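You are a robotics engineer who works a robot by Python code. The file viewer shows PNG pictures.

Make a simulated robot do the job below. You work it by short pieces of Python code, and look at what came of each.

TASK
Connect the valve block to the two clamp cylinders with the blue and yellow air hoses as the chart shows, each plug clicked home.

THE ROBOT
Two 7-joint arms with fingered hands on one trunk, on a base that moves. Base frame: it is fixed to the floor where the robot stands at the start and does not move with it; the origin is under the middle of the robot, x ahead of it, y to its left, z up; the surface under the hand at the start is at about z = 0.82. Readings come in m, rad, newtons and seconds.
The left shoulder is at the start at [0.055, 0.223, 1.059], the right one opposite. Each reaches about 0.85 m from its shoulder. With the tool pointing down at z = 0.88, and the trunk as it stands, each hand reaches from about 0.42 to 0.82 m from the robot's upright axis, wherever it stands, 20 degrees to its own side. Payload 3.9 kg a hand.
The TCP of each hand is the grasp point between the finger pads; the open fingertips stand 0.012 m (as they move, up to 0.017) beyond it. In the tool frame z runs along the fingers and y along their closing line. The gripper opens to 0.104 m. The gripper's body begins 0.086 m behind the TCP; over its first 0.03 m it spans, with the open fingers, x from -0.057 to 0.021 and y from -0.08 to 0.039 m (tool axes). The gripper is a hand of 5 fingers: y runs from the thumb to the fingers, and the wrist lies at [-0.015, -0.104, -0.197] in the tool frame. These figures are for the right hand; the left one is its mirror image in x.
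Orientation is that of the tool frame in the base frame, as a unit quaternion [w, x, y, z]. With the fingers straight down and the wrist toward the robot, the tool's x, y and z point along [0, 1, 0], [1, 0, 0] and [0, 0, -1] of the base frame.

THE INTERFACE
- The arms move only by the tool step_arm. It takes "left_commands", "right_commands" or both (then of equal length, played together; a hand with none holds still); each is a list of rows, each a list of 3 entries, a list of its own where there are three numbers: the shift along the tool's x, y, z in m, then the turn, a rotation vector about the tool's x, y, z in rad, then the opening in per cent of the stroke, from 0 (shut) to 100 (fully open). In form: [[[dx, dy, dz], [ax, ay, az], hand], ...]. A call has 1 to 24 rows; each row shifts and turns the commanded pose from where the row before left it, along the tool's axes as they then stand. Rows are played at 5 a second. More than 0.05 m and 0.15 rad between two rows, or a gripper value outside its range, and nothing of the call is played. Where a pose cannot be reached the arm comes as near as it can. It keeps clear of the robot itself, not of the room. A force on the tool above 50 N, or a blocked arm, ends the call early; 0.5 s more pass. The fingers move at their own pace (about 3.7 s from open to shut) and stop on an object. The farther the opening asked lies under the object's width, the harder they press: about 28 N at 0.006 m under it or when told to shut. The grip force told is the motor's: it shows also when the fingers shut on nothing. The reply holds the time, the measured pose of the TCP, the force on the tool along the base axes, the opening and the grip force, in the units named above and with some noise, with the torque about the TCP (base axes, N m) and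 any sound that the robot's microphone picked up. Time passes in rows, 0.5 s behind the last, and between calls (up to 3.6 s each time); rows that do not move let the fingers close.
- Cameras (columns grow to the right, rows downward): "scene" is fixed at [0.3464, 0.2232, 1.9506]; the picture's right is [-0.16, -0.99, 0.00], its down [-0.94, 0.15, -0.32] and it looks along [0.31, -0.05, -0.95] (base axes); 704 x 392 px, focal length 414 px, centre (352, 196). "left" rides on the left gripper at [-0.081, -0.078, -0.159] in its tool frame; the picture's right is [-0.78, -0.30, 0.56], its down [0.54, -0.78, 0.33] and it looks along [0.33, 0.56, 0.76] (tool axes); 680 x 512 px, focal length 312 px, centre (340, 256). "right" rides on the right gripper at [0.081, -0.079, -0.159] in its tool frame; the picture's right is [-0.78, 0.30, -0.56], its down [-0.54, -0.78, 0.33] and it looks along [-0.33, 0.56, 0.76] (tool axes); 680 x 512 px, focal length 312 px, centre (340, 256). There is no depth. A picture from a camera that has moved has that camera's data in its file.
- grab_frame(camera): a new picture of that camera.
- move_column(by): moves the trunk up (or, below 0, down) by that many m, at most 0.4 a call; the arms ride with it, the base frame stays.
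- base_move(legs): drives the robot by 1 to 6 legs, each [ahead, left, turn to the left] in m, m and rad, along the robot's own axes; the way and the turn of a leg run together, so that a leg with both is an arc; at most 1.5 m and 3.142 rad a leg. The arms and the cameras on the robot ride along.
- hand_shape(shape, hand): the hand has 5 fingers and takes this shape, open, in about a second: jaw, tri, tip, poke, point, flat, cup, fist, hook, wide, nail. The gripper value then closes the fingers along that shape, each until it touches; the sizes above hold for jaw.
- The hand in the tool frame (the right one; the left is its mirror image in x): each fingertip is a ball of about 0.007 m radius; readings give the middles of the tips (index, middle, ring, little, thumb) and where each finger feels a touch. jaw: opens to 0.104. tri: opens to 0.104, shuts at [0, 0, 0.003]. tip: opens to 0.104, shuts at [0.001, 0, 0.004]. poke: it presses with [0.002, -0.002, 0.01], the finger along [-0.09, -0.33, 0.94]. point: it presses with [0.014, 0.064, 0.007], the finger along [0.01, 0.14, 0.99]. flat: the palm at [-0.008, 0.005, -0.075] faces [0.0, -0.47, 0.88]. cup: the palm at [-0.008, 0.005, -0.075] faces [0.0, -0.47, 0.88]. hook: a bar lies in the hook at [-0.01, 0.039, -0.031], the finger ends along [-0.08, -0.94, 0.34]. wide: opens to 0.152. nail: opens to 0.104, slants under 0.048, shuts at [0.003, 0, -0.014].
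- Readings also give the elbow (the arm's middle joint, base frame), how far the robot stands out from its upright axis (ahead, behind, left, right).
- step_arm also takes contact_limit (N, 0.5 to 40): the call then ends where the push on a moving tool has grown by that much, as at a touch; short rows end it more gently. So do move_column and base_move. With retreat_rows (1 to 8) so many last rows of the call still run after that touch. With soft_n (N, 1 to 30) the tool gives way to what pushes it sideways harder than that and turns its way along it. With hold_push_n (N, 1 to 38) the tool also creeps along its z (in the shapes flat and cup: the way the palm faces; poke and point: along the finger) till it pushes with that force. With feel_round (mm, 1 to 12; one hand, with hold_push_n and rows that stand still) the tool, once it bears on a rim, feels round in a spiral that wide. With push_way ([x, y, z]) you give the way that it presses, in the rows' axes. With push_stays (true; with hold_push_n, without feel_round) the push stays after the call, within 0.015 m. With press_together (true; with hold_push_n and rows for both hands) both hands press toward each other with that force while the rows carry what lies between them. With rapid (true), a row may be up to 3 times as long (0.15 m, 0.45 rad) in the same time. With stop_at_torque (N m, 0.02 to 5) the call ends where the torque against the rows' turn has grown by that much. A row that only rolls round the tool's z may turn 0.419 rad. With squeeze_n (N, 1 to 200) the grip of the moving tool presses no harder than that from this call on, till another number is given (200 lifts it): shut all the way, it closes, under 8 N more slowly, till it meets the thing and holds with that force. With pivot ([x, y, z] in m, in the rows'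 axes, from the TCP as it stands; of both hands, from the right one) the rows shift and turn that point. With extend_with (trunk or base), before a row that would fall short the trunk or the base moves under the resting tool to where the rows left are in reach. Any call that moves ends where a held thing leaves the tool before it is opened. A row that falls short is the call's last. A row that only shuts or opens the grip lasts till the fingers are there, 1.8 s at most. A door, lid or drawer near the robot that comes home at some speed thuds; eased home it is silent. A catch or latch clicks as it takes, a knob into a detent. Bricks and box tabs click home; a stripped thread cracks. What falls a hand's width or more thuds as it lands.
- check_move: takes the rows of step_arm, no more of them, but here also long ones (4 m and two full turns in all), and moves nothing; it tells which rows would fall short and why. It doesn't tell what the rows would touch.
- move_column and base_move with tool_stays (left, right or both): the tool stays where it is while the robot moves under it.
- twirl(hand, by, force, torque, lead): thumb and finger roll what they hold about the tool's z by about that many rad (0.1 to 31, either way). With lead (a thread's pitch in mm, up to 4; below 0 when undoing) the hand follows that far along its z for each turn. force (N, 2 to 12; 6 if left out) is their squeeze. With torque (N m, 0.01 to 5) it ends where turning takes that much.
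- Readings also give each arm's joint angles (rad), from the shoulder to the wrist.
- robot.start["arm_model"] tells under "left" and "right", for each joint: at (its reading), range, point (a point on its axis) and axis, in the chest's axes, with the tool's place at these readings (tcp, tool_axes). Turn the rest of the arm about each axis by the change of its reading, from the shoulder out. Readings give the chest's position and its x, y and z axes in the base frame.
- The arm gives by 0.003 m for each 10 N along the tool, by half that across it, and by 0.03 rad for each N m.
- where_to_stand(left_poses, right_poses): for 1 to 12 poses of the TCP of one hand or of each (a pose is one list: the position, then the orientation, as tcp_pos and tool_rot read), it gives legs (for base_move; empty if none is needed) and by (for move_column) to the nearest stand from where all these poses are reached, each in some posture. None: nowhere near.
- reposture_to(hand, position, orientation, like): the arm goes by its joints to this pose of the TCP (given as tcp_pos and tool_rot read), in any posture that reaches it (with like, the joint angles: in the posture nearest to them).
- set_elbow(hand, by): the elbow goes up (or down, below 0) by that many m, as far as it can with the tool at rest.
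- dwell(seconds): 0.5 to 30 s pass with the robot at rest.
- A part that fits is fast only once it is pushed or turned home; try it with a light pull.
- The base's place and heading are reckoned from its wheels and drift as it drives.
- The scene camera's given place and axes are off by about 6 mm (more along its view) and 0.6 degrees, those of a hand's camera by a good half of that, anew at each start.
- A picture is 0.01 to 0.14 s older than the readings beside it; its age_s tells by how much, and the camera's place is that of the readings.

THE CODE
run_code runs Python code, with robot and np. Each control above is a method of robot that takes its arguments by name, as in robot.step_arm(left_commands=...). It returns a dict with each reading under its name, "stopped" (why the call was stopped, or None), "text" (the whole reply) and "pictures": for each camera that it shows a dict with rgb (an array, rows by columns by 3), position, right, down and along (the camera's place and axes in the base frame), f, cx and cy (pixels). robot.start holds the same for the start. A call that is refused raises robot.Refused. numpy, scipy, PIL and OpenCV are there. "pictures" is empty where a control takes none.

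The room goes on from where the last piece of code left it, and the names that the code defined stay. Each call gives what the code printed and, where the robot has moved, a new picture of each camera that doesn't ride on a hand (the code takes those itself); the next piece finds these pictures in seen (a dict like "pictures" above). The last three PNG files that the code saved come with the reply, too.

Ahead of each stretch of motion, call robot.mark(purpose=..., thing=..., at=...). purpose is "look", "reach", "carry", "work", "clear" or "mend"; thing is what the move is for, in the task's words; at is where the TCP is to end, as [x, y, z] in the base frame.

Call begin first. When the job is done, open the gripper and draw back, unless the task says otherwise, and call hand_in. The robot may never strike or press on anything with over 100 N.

Request:
begin()

```text
The code runs in /workdir/runs/start0.
time: 0.0
left_tcp_pos: [0.4141, 0.3648, 1.1743]
left_tool_rot: [0.001, 0.707, 0.707, 0.0]
left_force: [-0.1, 0.7, 1.0]
left_ft_torque: [0.0, -0.01, -0.02]
left_width: 0.1037
left_grip_force: 0.1
left_shape: jaw
left_fingertips: [[-0.0061, 0.0581, 0.003], [0.0103, 0.0587, 0.004], [0.0282, 0.06, -0.0001], [0.0432, 0.0569, -0.019], [-0.0004, -0.0595, 0.0016]]
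left_joint angles: [0.171, 2.103, 0.634, 1.756, 1.976, -1.431, 0.476]
left_elbow: [0.0695, 0.5024, 1.235]
right_tcp_pos: [0.4342, -0.0511, 1.1462]
right_tool_rot: [-0.001, 0.708, 0.706, 0.0]
right_force: [0.4, -0.2, 1.4]
right_ft_torque: [-0.03, 0.03, -0.03]
right_width: 0.1038
right_grip_force: 0.0
right_shape: jaw
right_fingertips: [[0.0062, 0.0588, 0.0031], [-0.0113, 0.0586, 0.004], [-0.0284, 0.059, -0.0004], [-0.0429, 0.057, -0.0187], [-0.0002, -0.0586, 0.0016]]
right_joint angles: [2.412, 0.469, -1.421, 1.796, -1.497, 1.726, -1.806]
right_elbow: [0.2858, -0.3521, 1.2528]
trunk travel left (down, up): [-0.182, 0.209]
robot x, y, heading: [-0.0019, 0.0001, 0.002]
stands out: [0.51, 0.422, 0.579, 0.416]
chest position: [0.0161, 0.0002, 1.0641]
chest axes: [[0.9876, -0.0002, -0.1569], [0.0, 1.0, -0.0013], [0.1569, 0.0013, 0.9876]]
at 0 s; pictures: scene
```

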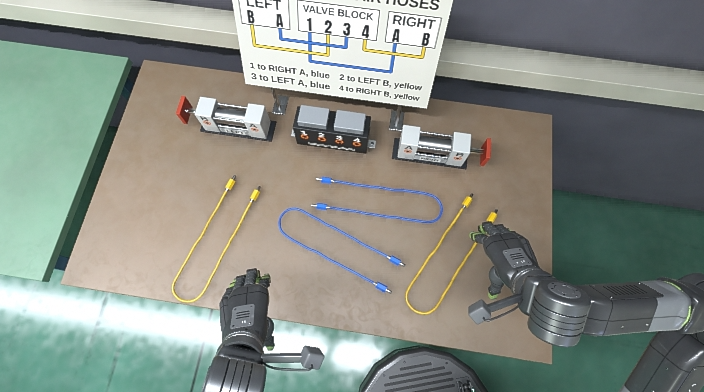

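```python
from PIL import Image
import cv2, json
print(robot.start.keys())
print(robot.start['arm_model'])
P={}
for c in ['scene','left','right']:
    r=robot.grab_frame(camera=c)
    p=r['pictures'][c]; P[c]=p
    print(c,{k:v for k,v in p.items() if k!='rgb'})
Image.fromarray(P['scene']['rgb']).resize((2112,1176),Image.LANCZOS).save('s.png')
Image.fromarray(P['left']['rgb']).resize((1360,1024),Image.LANCZOS).save('l.png')
Image.fromarray(P['right']['rgb']).resize((1360,1024),Image.LANCZOS).save('r.png')
```

```text
dict_keys(['stopped', 'text', 'time', 'left_tcp_pos', 'left_tool_rot', 'left_force', 'left_ft_torque', 'left_width', 'left_grip_force', 'left_shape', 'left_fingertips', 'left_joint angles', 'left_elbow', 'right_tcp_pos', 'right_tool_rot', 'right_force', 'right_ft_torque', 'right_width', 'right_grip_force', 'right_shape', 'right_fingertips', 'right_joint angles', 'right_elbow', 'trunk travel left (down, up)', 'robot x, y, heading', 'stands out', 'chest position', 'chest axes', 'pictures', 'arm_model'])
{'left': {'at': [0.17034, 2.10277, 0.63373, 1.75563, 1.97536, -1.43169, 0.47682], 'range': [[-1.15192, 2.96706], [-0.40143, 2.56563], [-2.56563, 2.56563], [0.03491, 2.51327], [-2.86234, 2.86234], [-2.00713, 2.00713], [-3.00197, 3.00197]], 'point': [[0.039, 0.1522, 0.0007], [0.039, 0.2217, 0.0008], [0.0305, 0.3063, 0.05], [0.0247, 0.4978, 0.1777], [0.0944, 0.4697, 0.2418], [0.2406, 0.3763, 0.3522], [0.2802, 0.3764, 0.3141]], 'axis': [[0.0002, -1.0, -0.0013], [0.9854, 0.0, 0.1704], [0.0866, -0.8612, -0.5009], [0.7018, 0.4096, -0.5829], [-0.711, 0.4542, -0.5369], [-0.3174, -0.8885, -0.3313], [-0.72, -0.0016, 0.694]], 'slides': [False, False, False, False, False, False, False], 'tcp': [0.3748, 0.3616, 0.1739], 'tool_axes': [[-0.0013, 1.0, 0.001], [0.9875, 0.0011,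 0.1573], [0.1573, 0.0012, -0.9875]]}, 'right': {'at': [2.41274, 0.46984, -1.4207, 1.79507, -1.49767, 1.72631, -1.80642], 'range': [[-1.15192, 2.96706], [-0.40143, 2.56563], [-2.56563, 2.56563], [0.03491, 2.51327], [-2.86234, 2.86234], [-2.00713, 2.00713], [-3.00197, 3.00197]], 'point': [[0.039, -0.1549, 0.0003], [0.0391, -0.2244, 0.0002], [0.0974, -0.269, 0.0656], [0.2372, -0.3553, 0.2268], [0.2543, -0.2674, 0.2684], [0.2645, -0.07, 0.3251], [0.304, -0.0699, 0.2869]], 'axis': [[0.0002, -1.0, -0.0013], [0.7465, 0.001, -0.6653], [0.5934, -0.4534, 0.6651], [-0.7832, -0.1343, 0.6071], [0.0493, 0.9599, 0.2759], [-0.6754, 0.2356, -0.6988], [0.7193, 0.0014, -0.6947]], 'slides': [False, False, False, False, False, False, False], 'tcp': [0.3985, -0.0546, 0.1467], 'tool_axes': [[0.0005, 1.0, 0.0025], [0.9877, -0.0009, 0.1564], [0.1564, 0.0024, -0.9877]]}}
scene {'position': array([0.3464, 0.2232, 1.9506]), 'right': array([-0.1635, -0.9865,  0.    ]), 'down': array([-0.935 ,  0.155 , -0.3189]), 'along': array([ 0.3146, -0.0521, -0.9478]), 'f': 414.1, 'cx': 352.0, 'cy': 196.0, 'age_s': 0.073}
left {'position': array([0.3352, 0.2846, 1.3343]), 'right': array([-0.2938, -0.7774, -0.5561]), 'down': array([-0.7779,  0.5325, -0.3335]), 'along': array([ 0.5553,  0.3347, -0.7613]), 'f': 311.6, 'cx': 340.0, 'cy': 256.0, 'age_s': 0.091}
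right {'position': array([0.3557, 0.0298, 1.3031]), 'right': array([ 0.2972, -0.7765,  0.5556]), 'down': array([-0.7785, -0.534 , -0.3298]), 'along': array([ 0.5528, -0.3345, -0.7632]), 'f': 311.6, 'cx': 340.0, 'cy': 256.0, 'age_s': 0.09}
at 0 s; pictures: l.png, r.png
```

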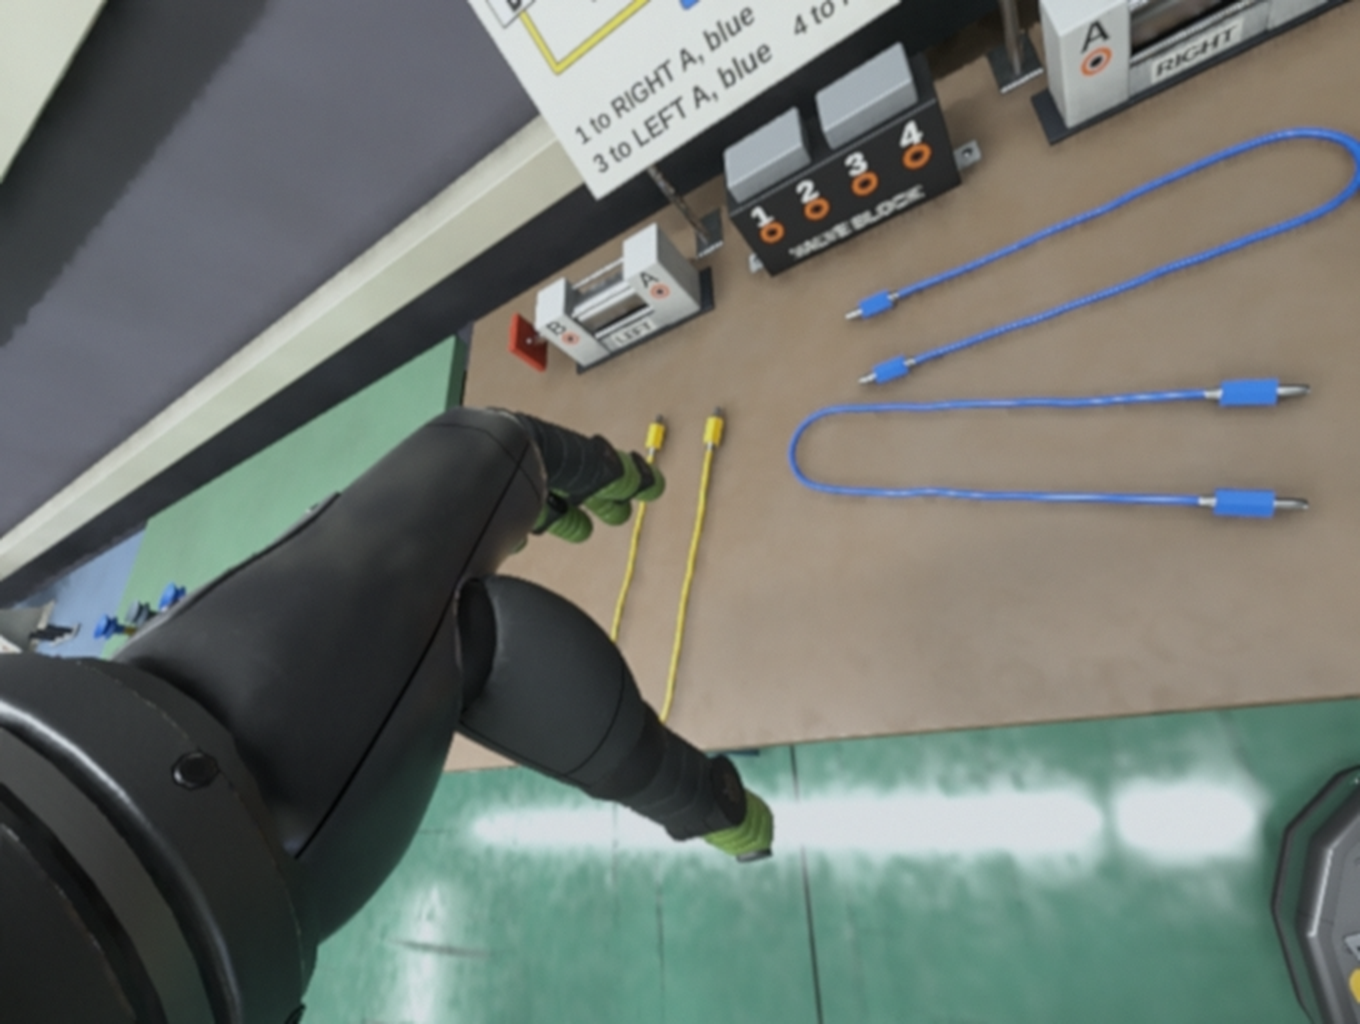

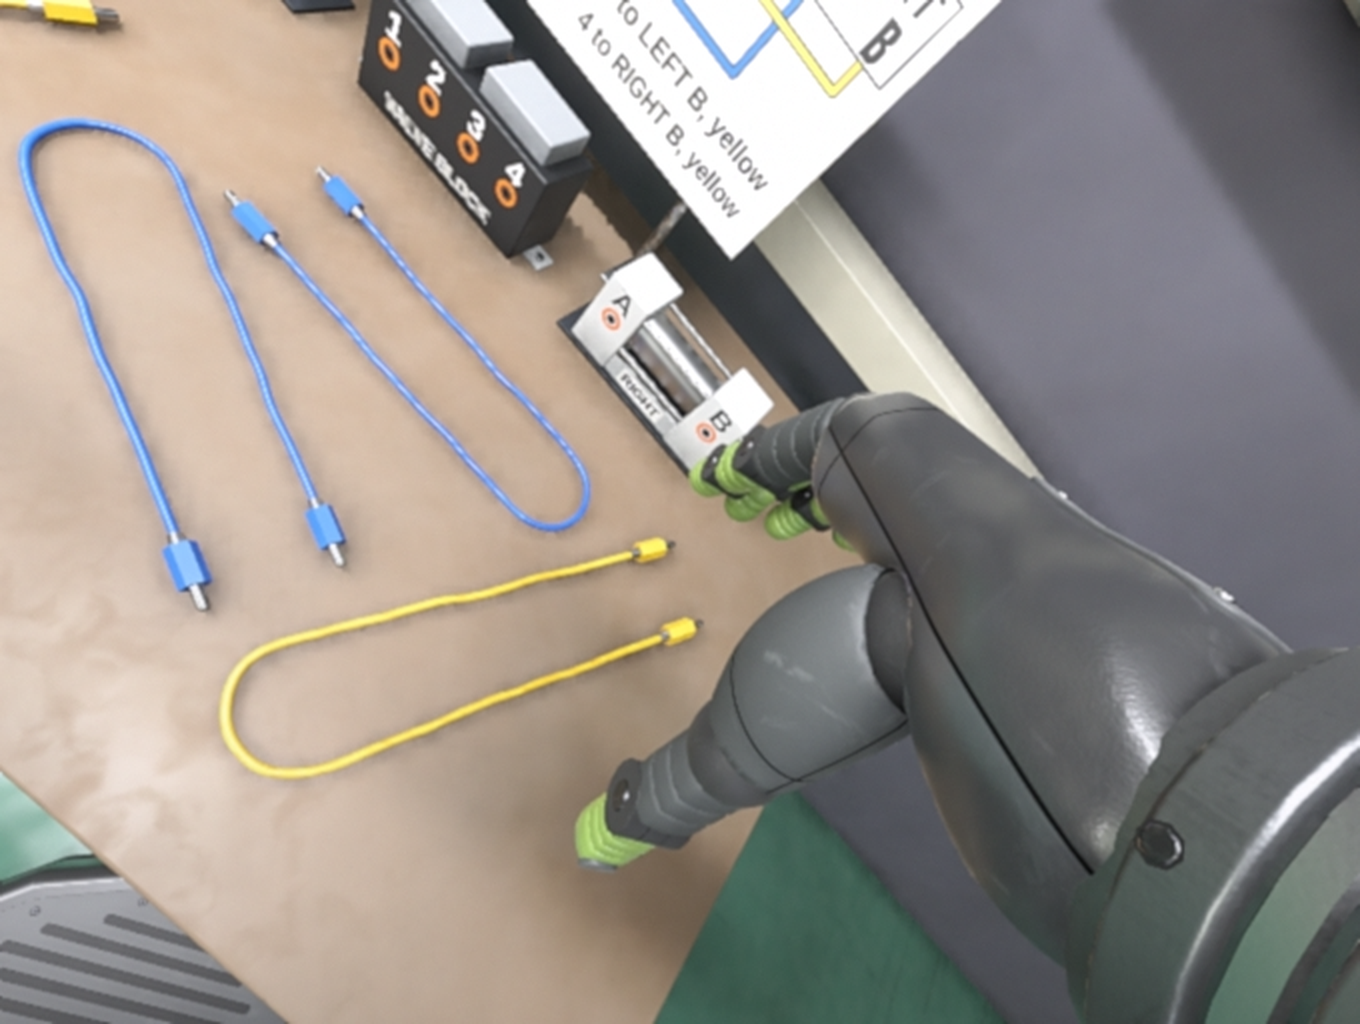

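View /workdir/runs/start0/s.png

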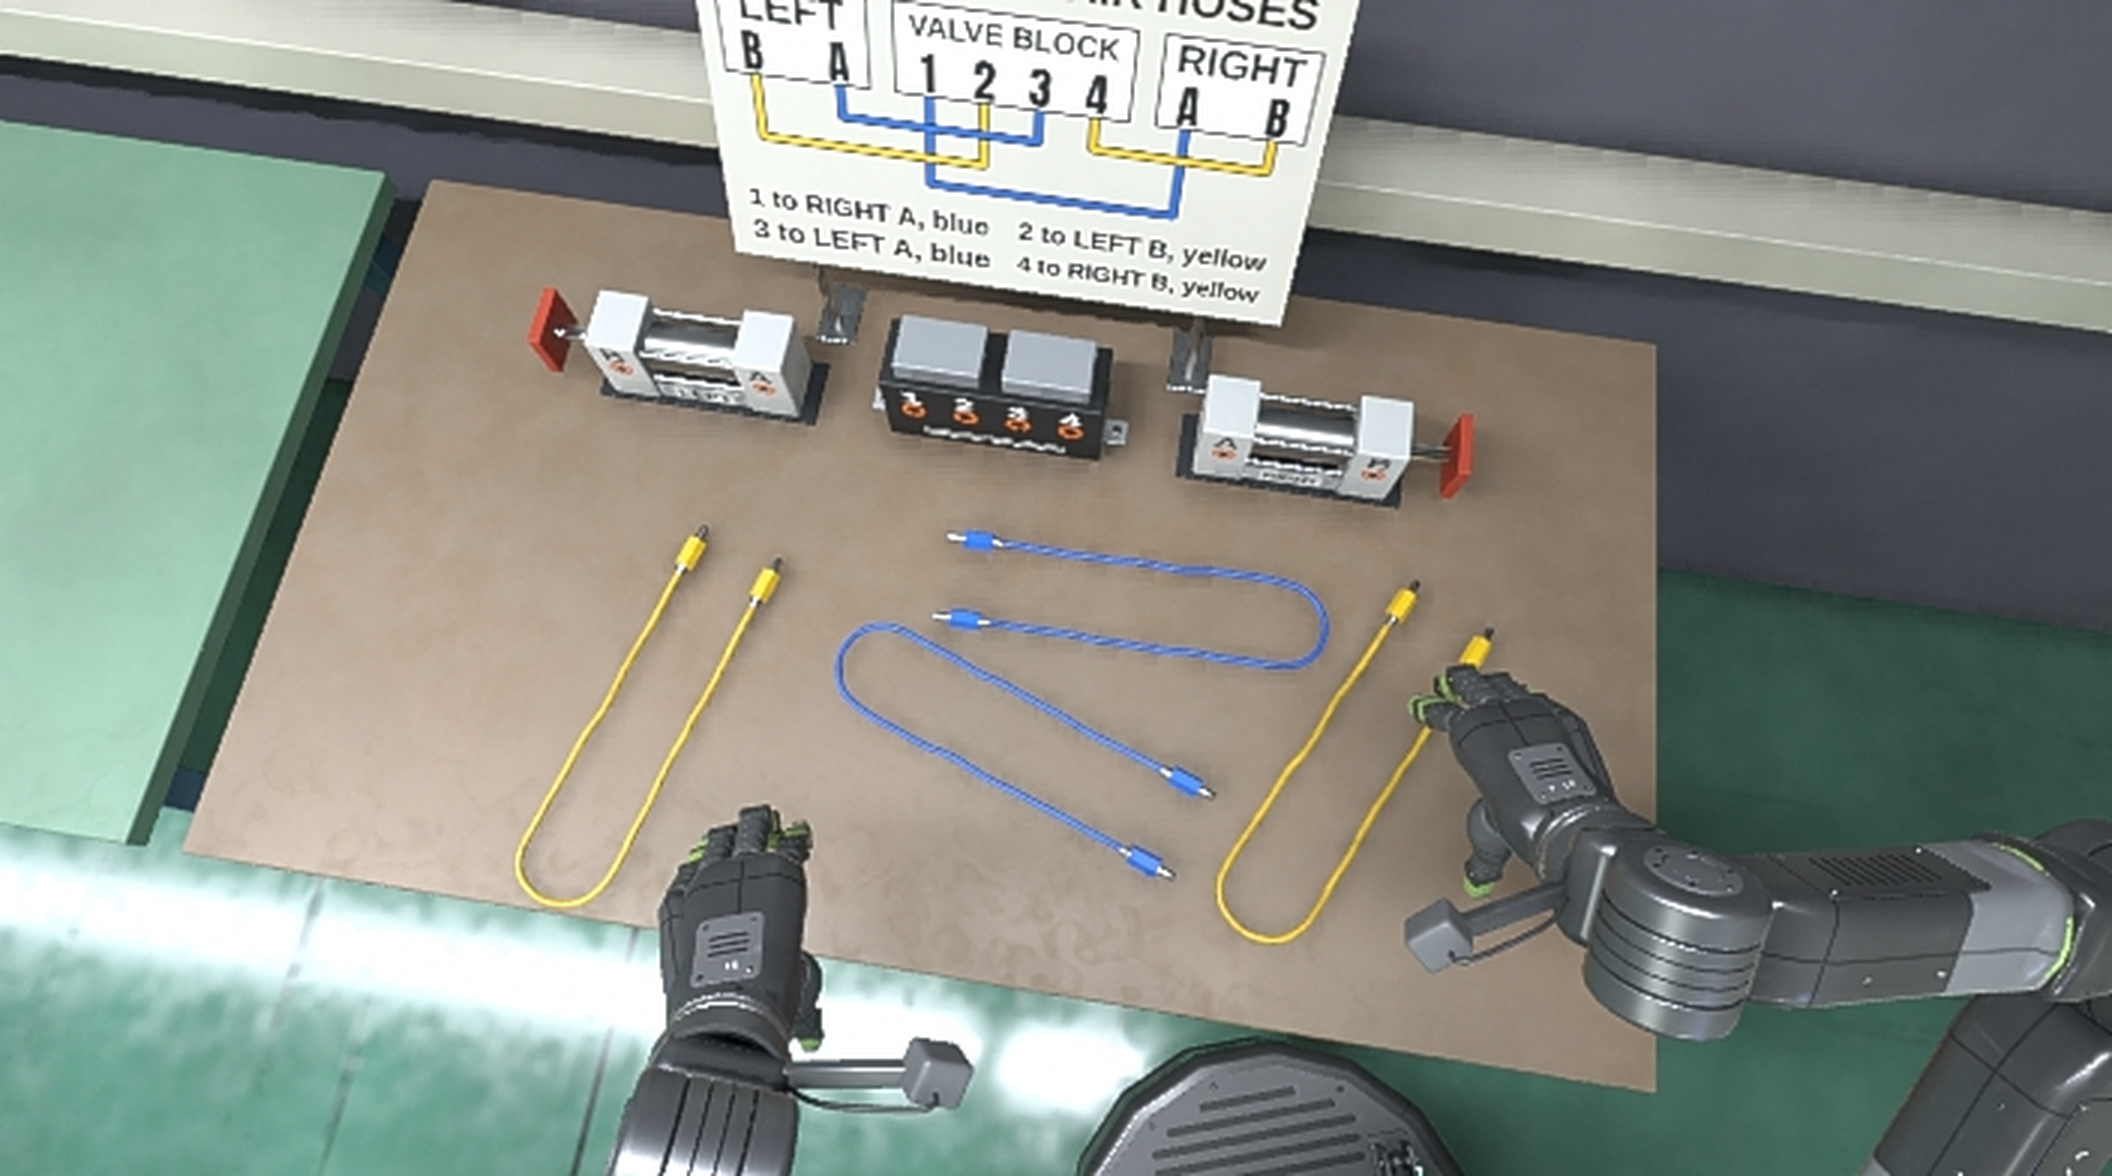

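```python
def grab(c,n=6):
    ps=[robot.grab_frame(camera=c)['pictures'][c] for i in range(n)]
    p=dict(ps[0]); p['rgb']=np.mean([q['rgb'].astype(float) for q in ps],0).round().astype(np.uint8)
    for k in ['position','right','down','along']:
        p[k]=np.mean([q[k] for q in ps],0)
    return p
def crop(p,x0,y0,x1,y1,s,fn=None,grid=10):
    im=cv2.resize(p['rgb'][y0:y1,x0:x1],None,fx=s,fy=s,interpolation=cv2.INTER_CUBIC).copy()
    if grid:
        for x in range((x0//grid+1)*grid,x1,grid):
            X=int((x-x0)*s); cv2.line(im,(X,0),(X,8),(255,0,0),1)
            if x%(2*grid)==0: cv2.putText(im,str(x),(X-12,20),0,0.4,(255,0,0),1)
        for y in range((y0//grid+1)*grid,y1,grid):
            Y=int((y-y0)*s); cv2.line(im,(0,Y),(8,Y),(255,0,0),1)
            if y%(2*grid)==0: cv2.putText(im,str(y),(10,Y+4),0,0.4,(255,0,0),1)
    if fn: Image.fromarray(im).save(fn)
    return im
P0={c:grab(c,8) for c in ['scene','left','right']}
for c in P0: print({k:v for k,v in P0[c].items() if k!='rgb'})
crop(P0['left'],240,0,680,280,4,'a.png')
crop(P0['right'],0,0,400,340,4,'b.png')
crop(P0['scene'],160,80,520,320,5,'c.png')
```

```text
{'position': array([0.3464, 0.2232, 1.9506]), 'right': array([-0.1635, -0.9865,  0.    ]), 'down': array([-0.935 ,  0.155 , -0.3189]), 'along': array([ 0.3146, -0.0521, -0.9478]), 'f': 414.1, 'cx': 352.0, 'cy': 196.0, 'age_s': 0.073}
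{'position': array([0.3352, 0.2846, 1.3343]), 'right': array([-0.2938, -0.7774, -0.5561]), 'down': array([-0.7779,  0.5325, -0.3335]), 'along': array([ 0.5553,  0.3347, -0.7613]), 'f': 311.6, 'cx': 340.0, 'cy': 256.0, 'age_s': 0.091}
{'position': array([0.3557, 0.0298, 1.3031]), 'right': array([ 0.2972, -0.7765,  0.5556]), 'down': array([-0.7785, -0.534 , -0.3298]), 'along': array([ 0.5528, -0.3345, -0.7632]), 'f': 311.6, 'cx': 340.0, 'cy': 256.0, 'age_s': 0.09}
at 0 s; pictures: a.png, b.png, c.png
```

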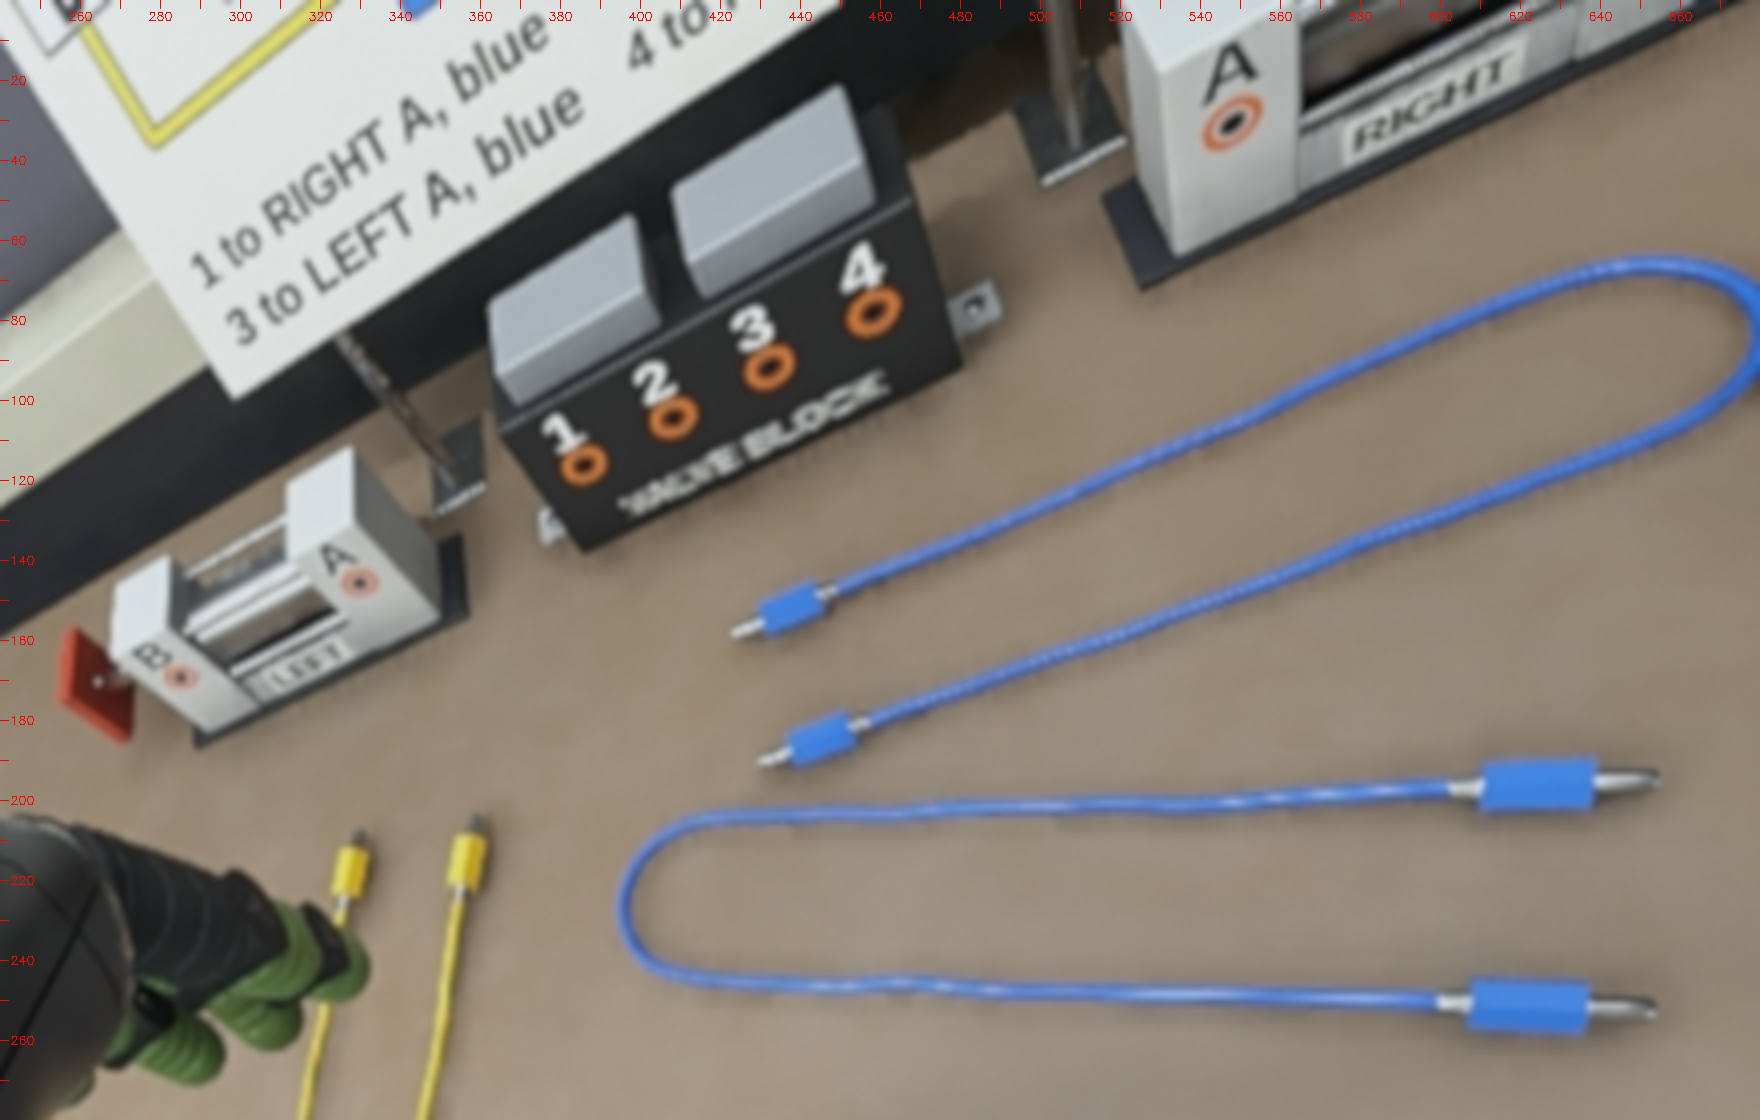

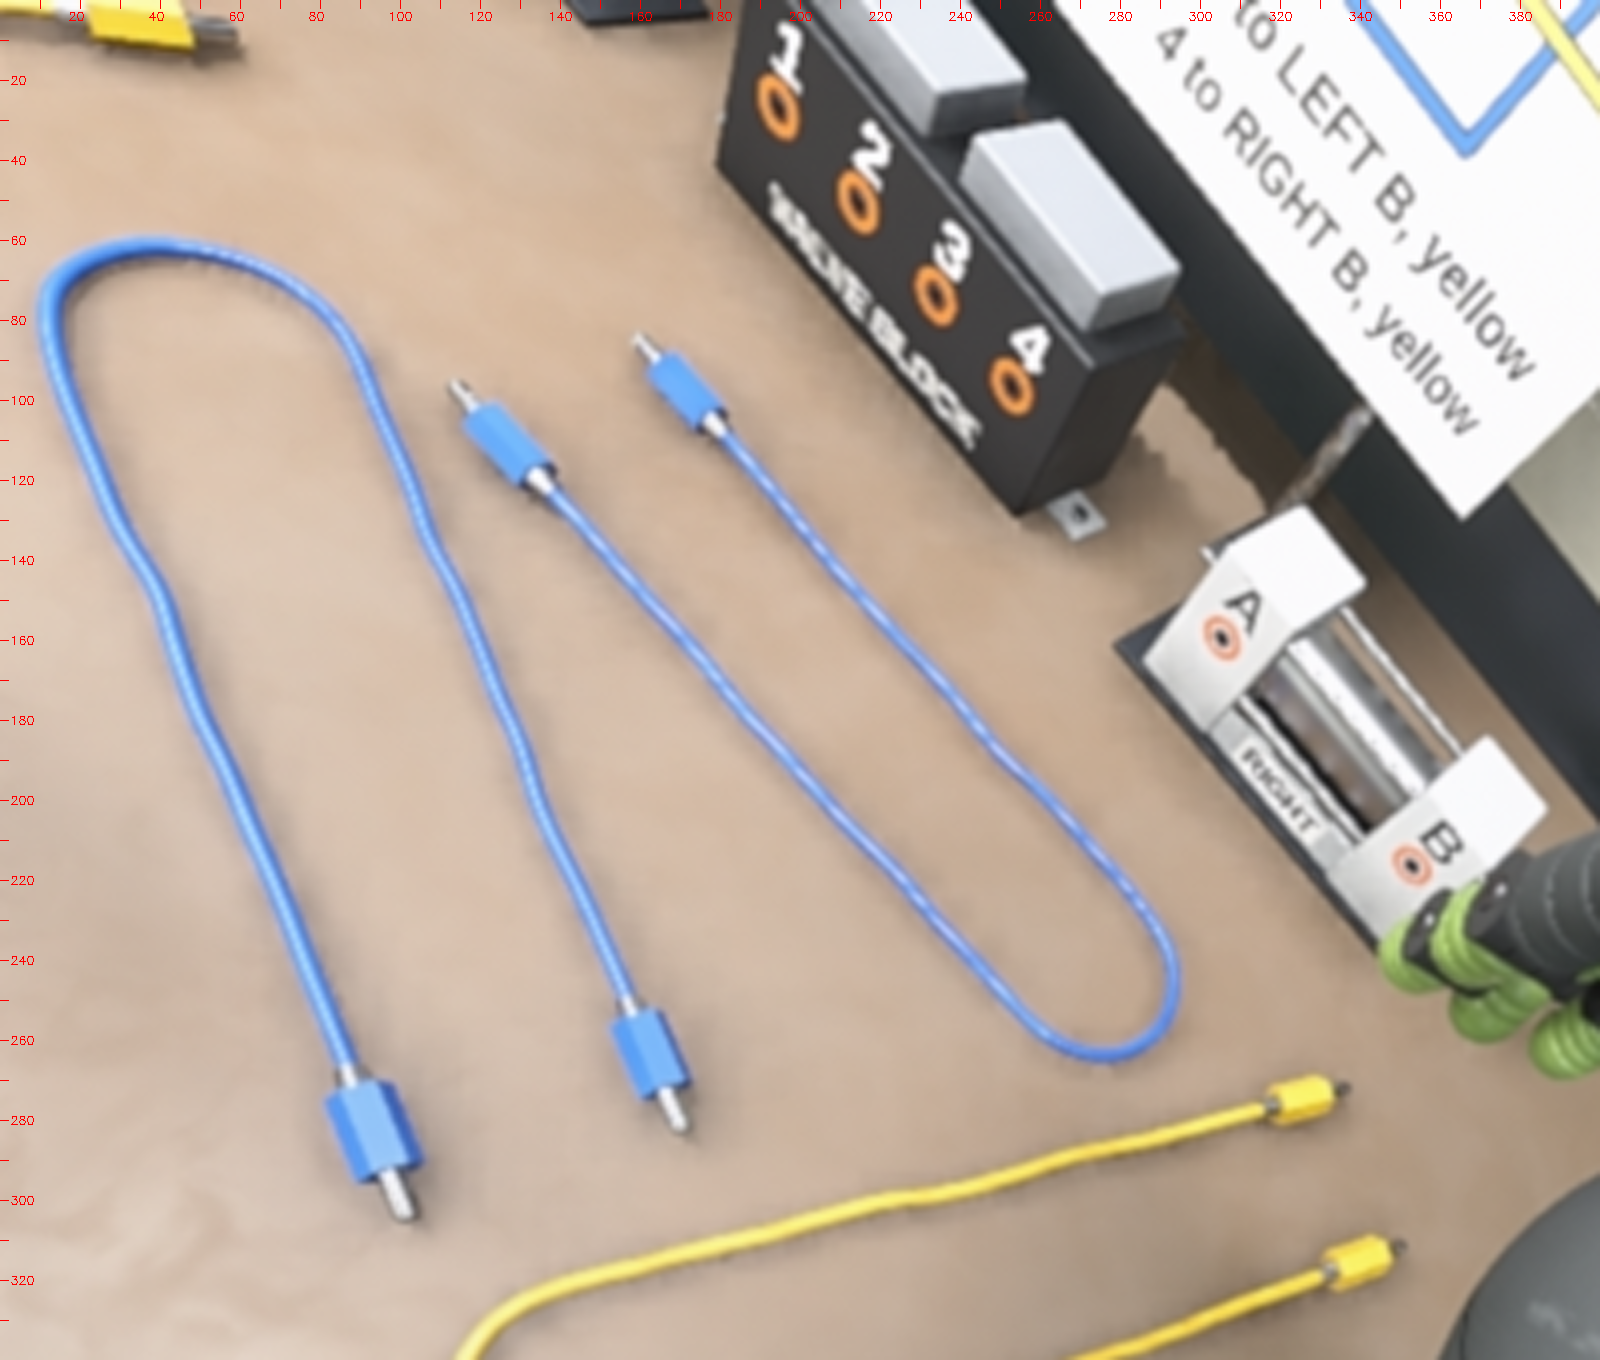

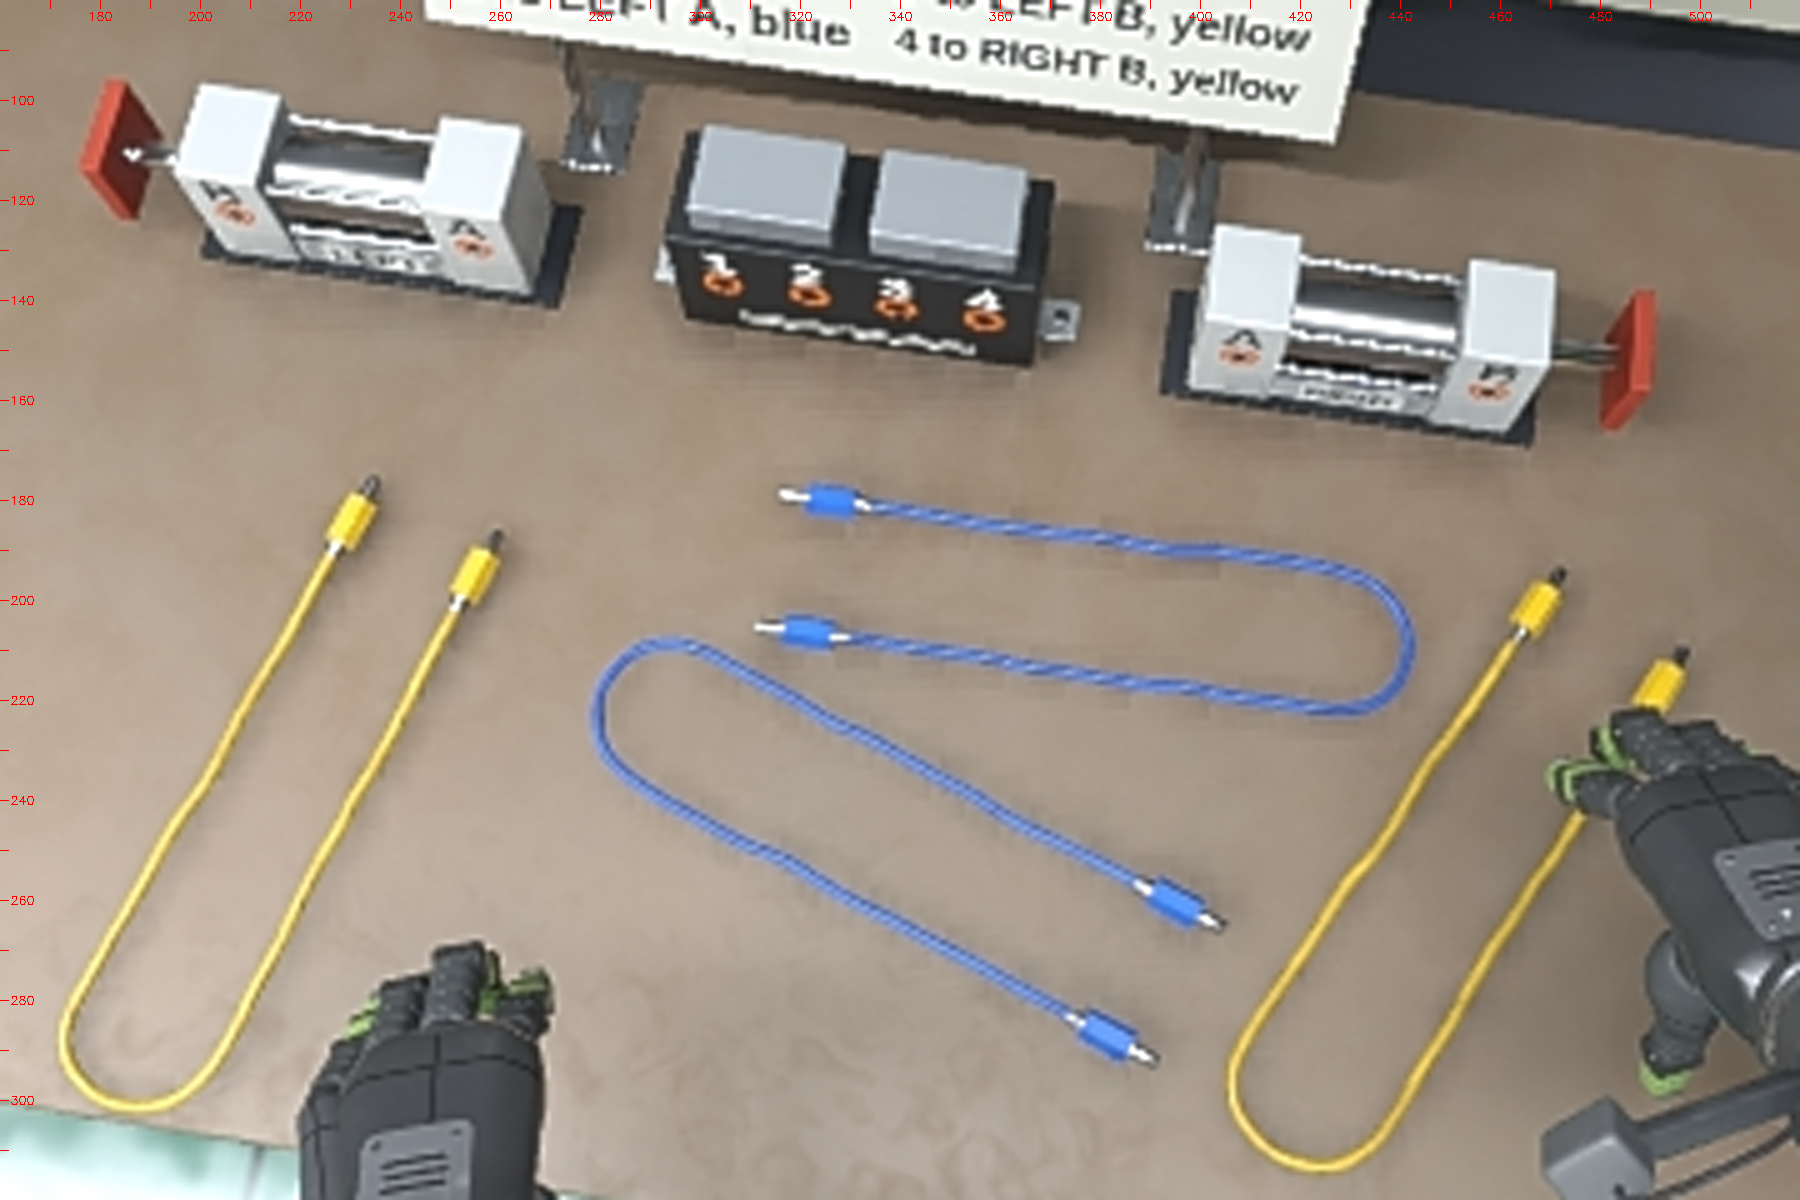

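```python
from scipy.spatial.transform import Rotation as Rot
from scipy.optimize import least_squares
np.set_printoptions(precision=4,suppress=True,linewidth=160)
def ray(p,u,v):
    d=p['along']+p['right']*(u-p['cx'])/p['f']+p['down']*(v-p['cy'])/p['f']
    return np.array(p['position']),d/np.linalg.norm(d)
def proj(p,X):
    d=np.asarray(X)-p['position']; z=d@p['along']
    return np.stack([p['cx']+p['f']*(d@p['right'])/z,p['cy']+p['f']*(d@p['down'])/z],-1)
def onz(p,u,v,z):
    o,d=ray(p,u,v); return o+d*(z-o[2])/d[2]
def tri(obs):
    A=np.zeros((3,3));b=np.zeros(3)
    for p,(u,v) in obs:
        o,d=ray(p,u,v);M=np.eye(3)-np.outer(d,d);A+=M;b+=M@o
    X=np.linalg.solve(A,b)
    return X,[proj(p,X)-np.array(uv) for p,uv in obs]
L=lambda x,y:(240+x/4,y/4); R_=lambda x,y:(x/4,y/4); S=lambda x,y:(160+x/5,80+y/5)
F={
'1':dict(left=L(584,465),right=R_(778,107),scene=S(723,283)),
'2':dict(left=L(673,417),right=R_(858,202),scene=S(809,294)),
'3':dict(left=L(769,367),right=R_(936,295),scene=S(897,307)),
'4':dict(left=L(873,312),right=R_(1011,386),scene=S(985,318)),
'RA':dict(left=L(1232,122),right=R_(1222,638),scene=S(1240,355)),
'RB':dict(right=R_(1411,865),scene=S(1489,390)),
'LA':dict(left=L(359,582),scene=S(473,246)),
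'LB':dict(left=L(181,677),scene=S(236,214)),
'b1':dict(left=L(792,609),right=R_(686,392),scene=S(832,501)),
'b2':dict(left=L(822,739),right=R_(509,445),scene=S(809,633)),
'b3':dict(left=L(1538,784),right=R_(651,1052),scene=S(1176,904)),
'b4':dict(left=L(1529,1005),right=R_(374,1128),scene=S(1107,1036)),
'b1t':dict(left=L(731,634),right=R_(636,335),scene=S(779,494)),
'b2t':dict(left=L(757,764),right=R_(453,382),scene=S(755,627)),
'b3t':dict(left=L(1660,778),right=R_(684,1131),scene=S(1225,926)),
'b4t':dict(left=L(1656,1008),right=R_(409,1219),scene=S(1158,1059)),
'y1':dict(left=L(350,871),scene=S(351,521)),
'y2':dict(left=L(467,861),scene=S(475,574)),
'y2t':dict(left=L(476,817),right=R_(238,36),scene=S(499,533)),
'y1t':dict(left=L(361,832),scene=S(375,479)),
'y3':dict(right=R_(1303,1099),scene=S(1536,607)),
'y4':dict(right=R_(1359,1262),scene=S(1659,686)),
'y3t':dict(right=R_(1349,1087),scene=S(1561,570)),
'y4t':dict(right=R_(1405,1246),scene=S(1685,650)),
'vbBL':dict(left=L(585,553),right=R_(717,163),scene=S(686,318)),
'vbBR':dict(left=L(962,366),right=R_(1017,516),scene=S(1033,366)),
'vbTR':dict(left=L(912,194),right=R_(1092,372),scene=S(1040,288)),
'screw':dict(left=L(975,308),right=R_(1078,513),scene=S(1061,319)),
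'chartR':dict(right=R_(1463,519),scene=S(1335,143)),
'chartL':dict(left=L(234,401),scene=S(425,19)),
'RcBL':dict(left=L(1142,292),right=R_(1114,646),scene=S(1161,393)),
'RcTL':dict(left=L(1160,68),right=R_(1222,556),scene=S(1203,314)),
}
for k,o in F.items():
    X,e=tri([(P0[c],uv) for c,uv in o.items()])
    s=''
    if 'left' in o and 'right' in o: s=tri([(P0[c],o[c]) for c in ['left','right']])[0]
    print(k,X,np.round(np.concatenate(e),1),s)
```

```text
1 [0.9113 0.2694 0.8656] [ 1.9  0.6 -1.2 -2.  -0.1 -0.8] [0.9243 0.2717 0.8565]
2 [0.8961 0.2209 0.8653] [ 1.8  0.7 -1.  -1.8 -0.  -0.8] [0.9079 0.222  0.857 ]
3 [0.8797 0.1722 0.8654] [ 2.   0.4 -1.1 -1.5 -0.2 -0.8] [0.8925 0.1727 0.856 ]
4 [0.8646 0.1235 0.8645] [ 2.1  0.3 -0.8 -1.2 -0.3 -0.7] [0.8761 0.1232 0.8558]
RA [ 0.818  -0.0179  0.8642] [ 2.6 -0.1 -1.2 -1.  -0.1 -0.9] [ 0.8309 -0.0221  0.8536]
RB [ 0.7688 -0.1538  0.8685] [-0.8 -0.5  0.6 -0.1] 
LA [0.9493 0.4092 0.878 ] [ 0.2 -0.1 -0.2  0.1] 
LB [0.9919 0.5422 0.8791] [-0.   0.1  0.   0. ] 
b1 [0.7873 0.2272 0.8127] [ 2.   0.5 -1.  -1.4 -0.3 -0.8] [0.7967 0.2287 0.8037]
b2 [0.7093 0.2521 0.8129] [ 2.2  0.7 -1.1 -1.4 -0.4 -0.9] [0.7171 0.2541 0.8042]
b3 [0.5229 0.0742 0.8074] [ 3.1  1.  -0.6 -0.4 -0.5 -1.1] [0.5263 0.0738 0.8023]
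b4 [0.4582 0.1252 0.8065] [ 2.8  1.4 -0.1 -0.5 -0.5 -0.9] [0.4602 0.1255 0.8035]
b1t [0.7976 0.257  0.8121] [ 2.3  0.8 -1.4 -1.9 -0.2 -1. ] [0.8093 0.2593 0.8012]
b2t [0.7192 0.2821 0.812 ] [ 2.5  0.7 -2.  -1.7 -0.3 -1.2] [0.7299 0.2852 0.8005]
b3t [0.5057 0.049  0.8033] [ 2.7  1.4  0.3 -1.  -0.3 -0.6] [0.5075 0.0487 0.8007]
b4t [0.4403 0.1001 0.8034] [ 3.   1.7  1.3 -1.5 -0.5 -0.3] [0.4411 0.1006 0.8023]
y1 [0.8095 0.5004 0.8345] [-0.2  0.2  0.2 -0.1] 
y2 [0.7667 0.4345 0.8313] [ 0.1 -0.  -0.1  0. ] 
y2t [0.8012 0.4219 0.8104] [ 2.1  0.9 -2.3 -2.8 -0.1 -1.1] [0.8141 0.4281 0.7985]
y1t [0.836  0.4872 0.8276] [ 0.  0. -0.  0.] 
y3 [ 0.6521 -0.1664  0.8165] [-1.2 -0.9  1.  -0. ] 
y4 [ 0.5937 -0.2229  0.818 ] [-1.1 -1.2  1.1  0.2] 
y3t [ 0.6706 -0.1854  0.8197] [-1.3 -0.9  1.1 -0. ] 
y4t [ 0.6104 -0.2406  0.8242] [-1.  -1.2  1.   0.3] 
vbBL [0.9222 0.296  0.8071] [ 1.4  0.7 -1.6 -1.7  0.3 -0.9] [0.9352 0.2981 0.7973]
vbBR [0.8567 0.0945 0.8067] [ 2.5  0.2 -1.3 -1.2 -0.2 -1. ] [0.8718 0.093  0.7937]
vbTR [0.8572 0.0945 0.9083] [ 2.9  0.8 -0.4 -1.9 -0.4 -0.8] [0.8698 0.0936 0.8996]
screw [0.8835 0.0722 0.8084] [ 2.  -0.1 -1.3 -0.9 -0.1 -0.9] [0.8979 0.0702 0.7966]
chartR [ 0.8947 -0.0783  0.9502] [-0.9 -0.5  0.7 -0.2] 
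chartL [1.0516 0.4095 0.955 ] [ 0.1 -0.1 -0.2  0.1] 
RcBL [0.8284 0.0205 0.8024] [ 2.5 -0.1 -1.4 -0.9 -0.1 -1. ] [0.8428 0.0169 0.7892]
RcTL [0.8293 0.0039 0.8992] [ 1.8  2.3  0.3 -2.4  0.4 -0.4] [0.8352 0.0016 0.8947]
at 0 s; pictures: none, as the robot has not moved
```

```python
def adj(p,d):
    q=dict(p); Rm=np.stack([p['right'],p['down'],p['along']],1)
    U,_,Vt=np.linalg.svd(Rm);Rm=U@Vt
    q['position']=p['position']+Rm@d[:3]; Rn=Rm@Rot.from_rotvec(d[3:6]).as_matrix()
    q['right'],q['down'],q['along']=Rn.T
    return q
keys=[k for k in F if k not in('RcTL',)]
X0=np.array([tri([(P0[c],uv) for c,uv in F[k].items()])[0] for k in keys])
cams=['scene','left','right']
ports=['LB','LA','1','2','3','4','RA','RB']
plugs=['b1','b2','b3','b4','y1','y2','y3','y4']
def res(x):
    r=[];C={}
    for i,c in enumerate(cams):
        d=x[6*i:6*i+6];C[c]=adj(P0[c],d)
        s=[.004,.004,.008,.006,.006,.006] if c=='scene' else [.0022,.0022,.004,.0035,.0035,.0035]
        r+=list(d/np.array(s))
    X=dict(zip(keys,x[18:].reshape(-1,3)))
    for k in keys:
        sg=0.25 if k in ports+plugs else 0.8
        for c,uv in F[k].items(): r+=list((proj(C[c],X[k])-uv)/sg)
    z=np.array([X[k][2] for k in plugs]);r+=list((z-z.mean())/.0005)
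    r+=[(X[k+'t'][2]-z.mean())/.001 for k in plugs]
    z=np.array([X[k][2] for k in ports]);r+=list((z-z.mean())/.0005)
    return np.array(r)
sol=least_squares(res,np.r_[np.zeros(18),X0.ravel()],x_scale=0.003)
print(sol.cost,sol.x[:18].reshape(3,6))
XX=dict(zip(keys,sol.x[18:].reshape(-1,3)))
C0={c:adj(P0[c],sol.x[6*i:6*i+6]) for i,c in enumerate(cams)}
d=XX['LB']-XX['RB'];th=np.arctan2(-d[0],d[1]);print(np.degrees(th))
U=np.array([np.cos(th),np.sin(th),0]);W=np.array([-np.sin(th),np.cos(th),0]);Z=np.array([0,0,1.])
T=np.stack([U,W,Z])
for k in keys: print(k,XX[k],T@XX[k])
zt=XX['b1'][2]-0.009
for n,uv in dict(FL=(184/3,851/3),FR=(1655/3,1091/3),BL=(431/3,180/3),BR=(1656/3,345/3)).items(): print(n,T@onz(C0['scene'],*uv,zt))
print('chart pt',T@tri([(C0['right'],(1467/4,150/4)),(C0['scene'],(1174/3,214/3))])[0],T@tri([(C0['right'],(833/2,93/2)),(C0['scene'],(1270/3,172/3))])[0])
print('base front',T@onz(C0['scene'],1280/3,1040/3,0.25))
a=crop(P0['left'],590,180,670,270,10);b=crop(P0['right'],70,240,190,330,10)
Image.fromarray(np.hstack([a,b])).save('a.png')
a=crop(P0['left'],420,10,580,110,8);b=crop(P0['right'],230,80,330,180,8)
Image.fromarray(np.hstack([a,b])).save('b.png')
```

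```text
25.6903070065297 [[-0.0061 -0.0017 -0.      0.0002  0.0059  0.0029]
 [ 0.0015 -0.0007 -0.003  -0.0013  0.0046 -0.0021]
 [-0.0004  0.0004 -0.0002  0.005  -0.002   0.0034]]
-18.35759754766807
1 [0.9084 0.2678 0.8703] [0.7778 0.5402 0.8703]
2 [0.8929 0.2195 0.8703] [0.7784 0.4895 0.8703]
3 [0.8767 0.1712 0.8703] [0.7782 0.4386 0.8703]
4 [0.8609 0.123  0.8702] [0.7784 0.3878 0.8702]
RA [ 0.8145 -0.0175  0.8702] [0.7785 0.2399 0.8702]
RB [ 0.7693 -0.1528  0.8703] [0.7783 0.0972 0.8703]
LA [0.9562 0.4077 0.8703] [0.7791 0.6881 0.8703]
LB [1.     0.5424 0.8703] [0.7783 0.8297 0.8703]
b1 [0.7838 0.2257 0.8193] [0.6728 0.4611 0.8193]
b2 [0.7065 0.2505 0.8193] [0.5917 0.4603 0.8193]
b3 [0.5201 0.0748 0.8193] [0.47   0.2348 0.8193]
b4 [0.4562 0.1249 0.8193] [0.3937 0.2622 0.8193]
b1t [0.7939 0.2549 0.8191] [0.6732 0.492  0.8191]
b2t [0.7164 0.2797 0.8191] [0.5919 0.4911 0.8191]
b3t [0.5018 0.0508 0.8191] [0.4602 0.2063 0.8191]
b4t [0.4378 0.1009 0.8191] [0.3837 0.2337 0.8191]
y1 [0.8195 0.502  0.8194] [0.6196 0.7346 0.8194]
y2 [0.774  0.4343 0.8192] [0.5978 0.656  0.8192]
y2t [0.7967 0.4171 0.8188] [0.6248 0.6468 0.8188]
y1t [0.8416 0.4865 0.8192] [0.6455 0.7268 0.8192]
y3 [ 0.6522 -0.1652  0.8192] [0.671  0.0486 0.8192]
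y4 [ 0.5941 -0.222   0.8191] [ 0.6337 -0.0236  0.8191]
y3t [ 0.6721 -0.1854  0.8193] [0.6963 0.0357 0.8193]
y4t [ 0.6133 -0.2427  0.8193] [ 0.6585 -0.0372  0.8193]
vbBL [0.9186 0.2938 0.8131] [0.7793 0.5681 0.8131]
vbBR [0.8535 0.094  0.8126] [0.7805 0.358  0.8126]
vbTR [0.8545 0.0939 0.9128] [0.7815 0.3583 0.9128]
screw [0.8797 0.0719 0.8146] [0.8123 0.3453 0.8146]
chartR [ 0.8945 -0.0776  0.9529] [0.8734 0.2081 0.9529]
chartL [1.058  0.4078 0.9495] [0.8757 0.7203 0.9495]
RcBL [0.8249 0.0206 0.8088] [0.7764 0.2794 0.8088]
FL [0.2724 1.1193 0.8103]
FR [ 0.2693 -0.1944  0.8103]
BL [0.9985 1.1217 0.8103]
BR [ 0.9984 -0.1965  0.8103]
chart pt [0.9128 0.3206 1.0422] [0.929  0.2484 1.0924]
base front [0.2632 0.0279 0.25  ]
at 0 s; pictures: a.png
```

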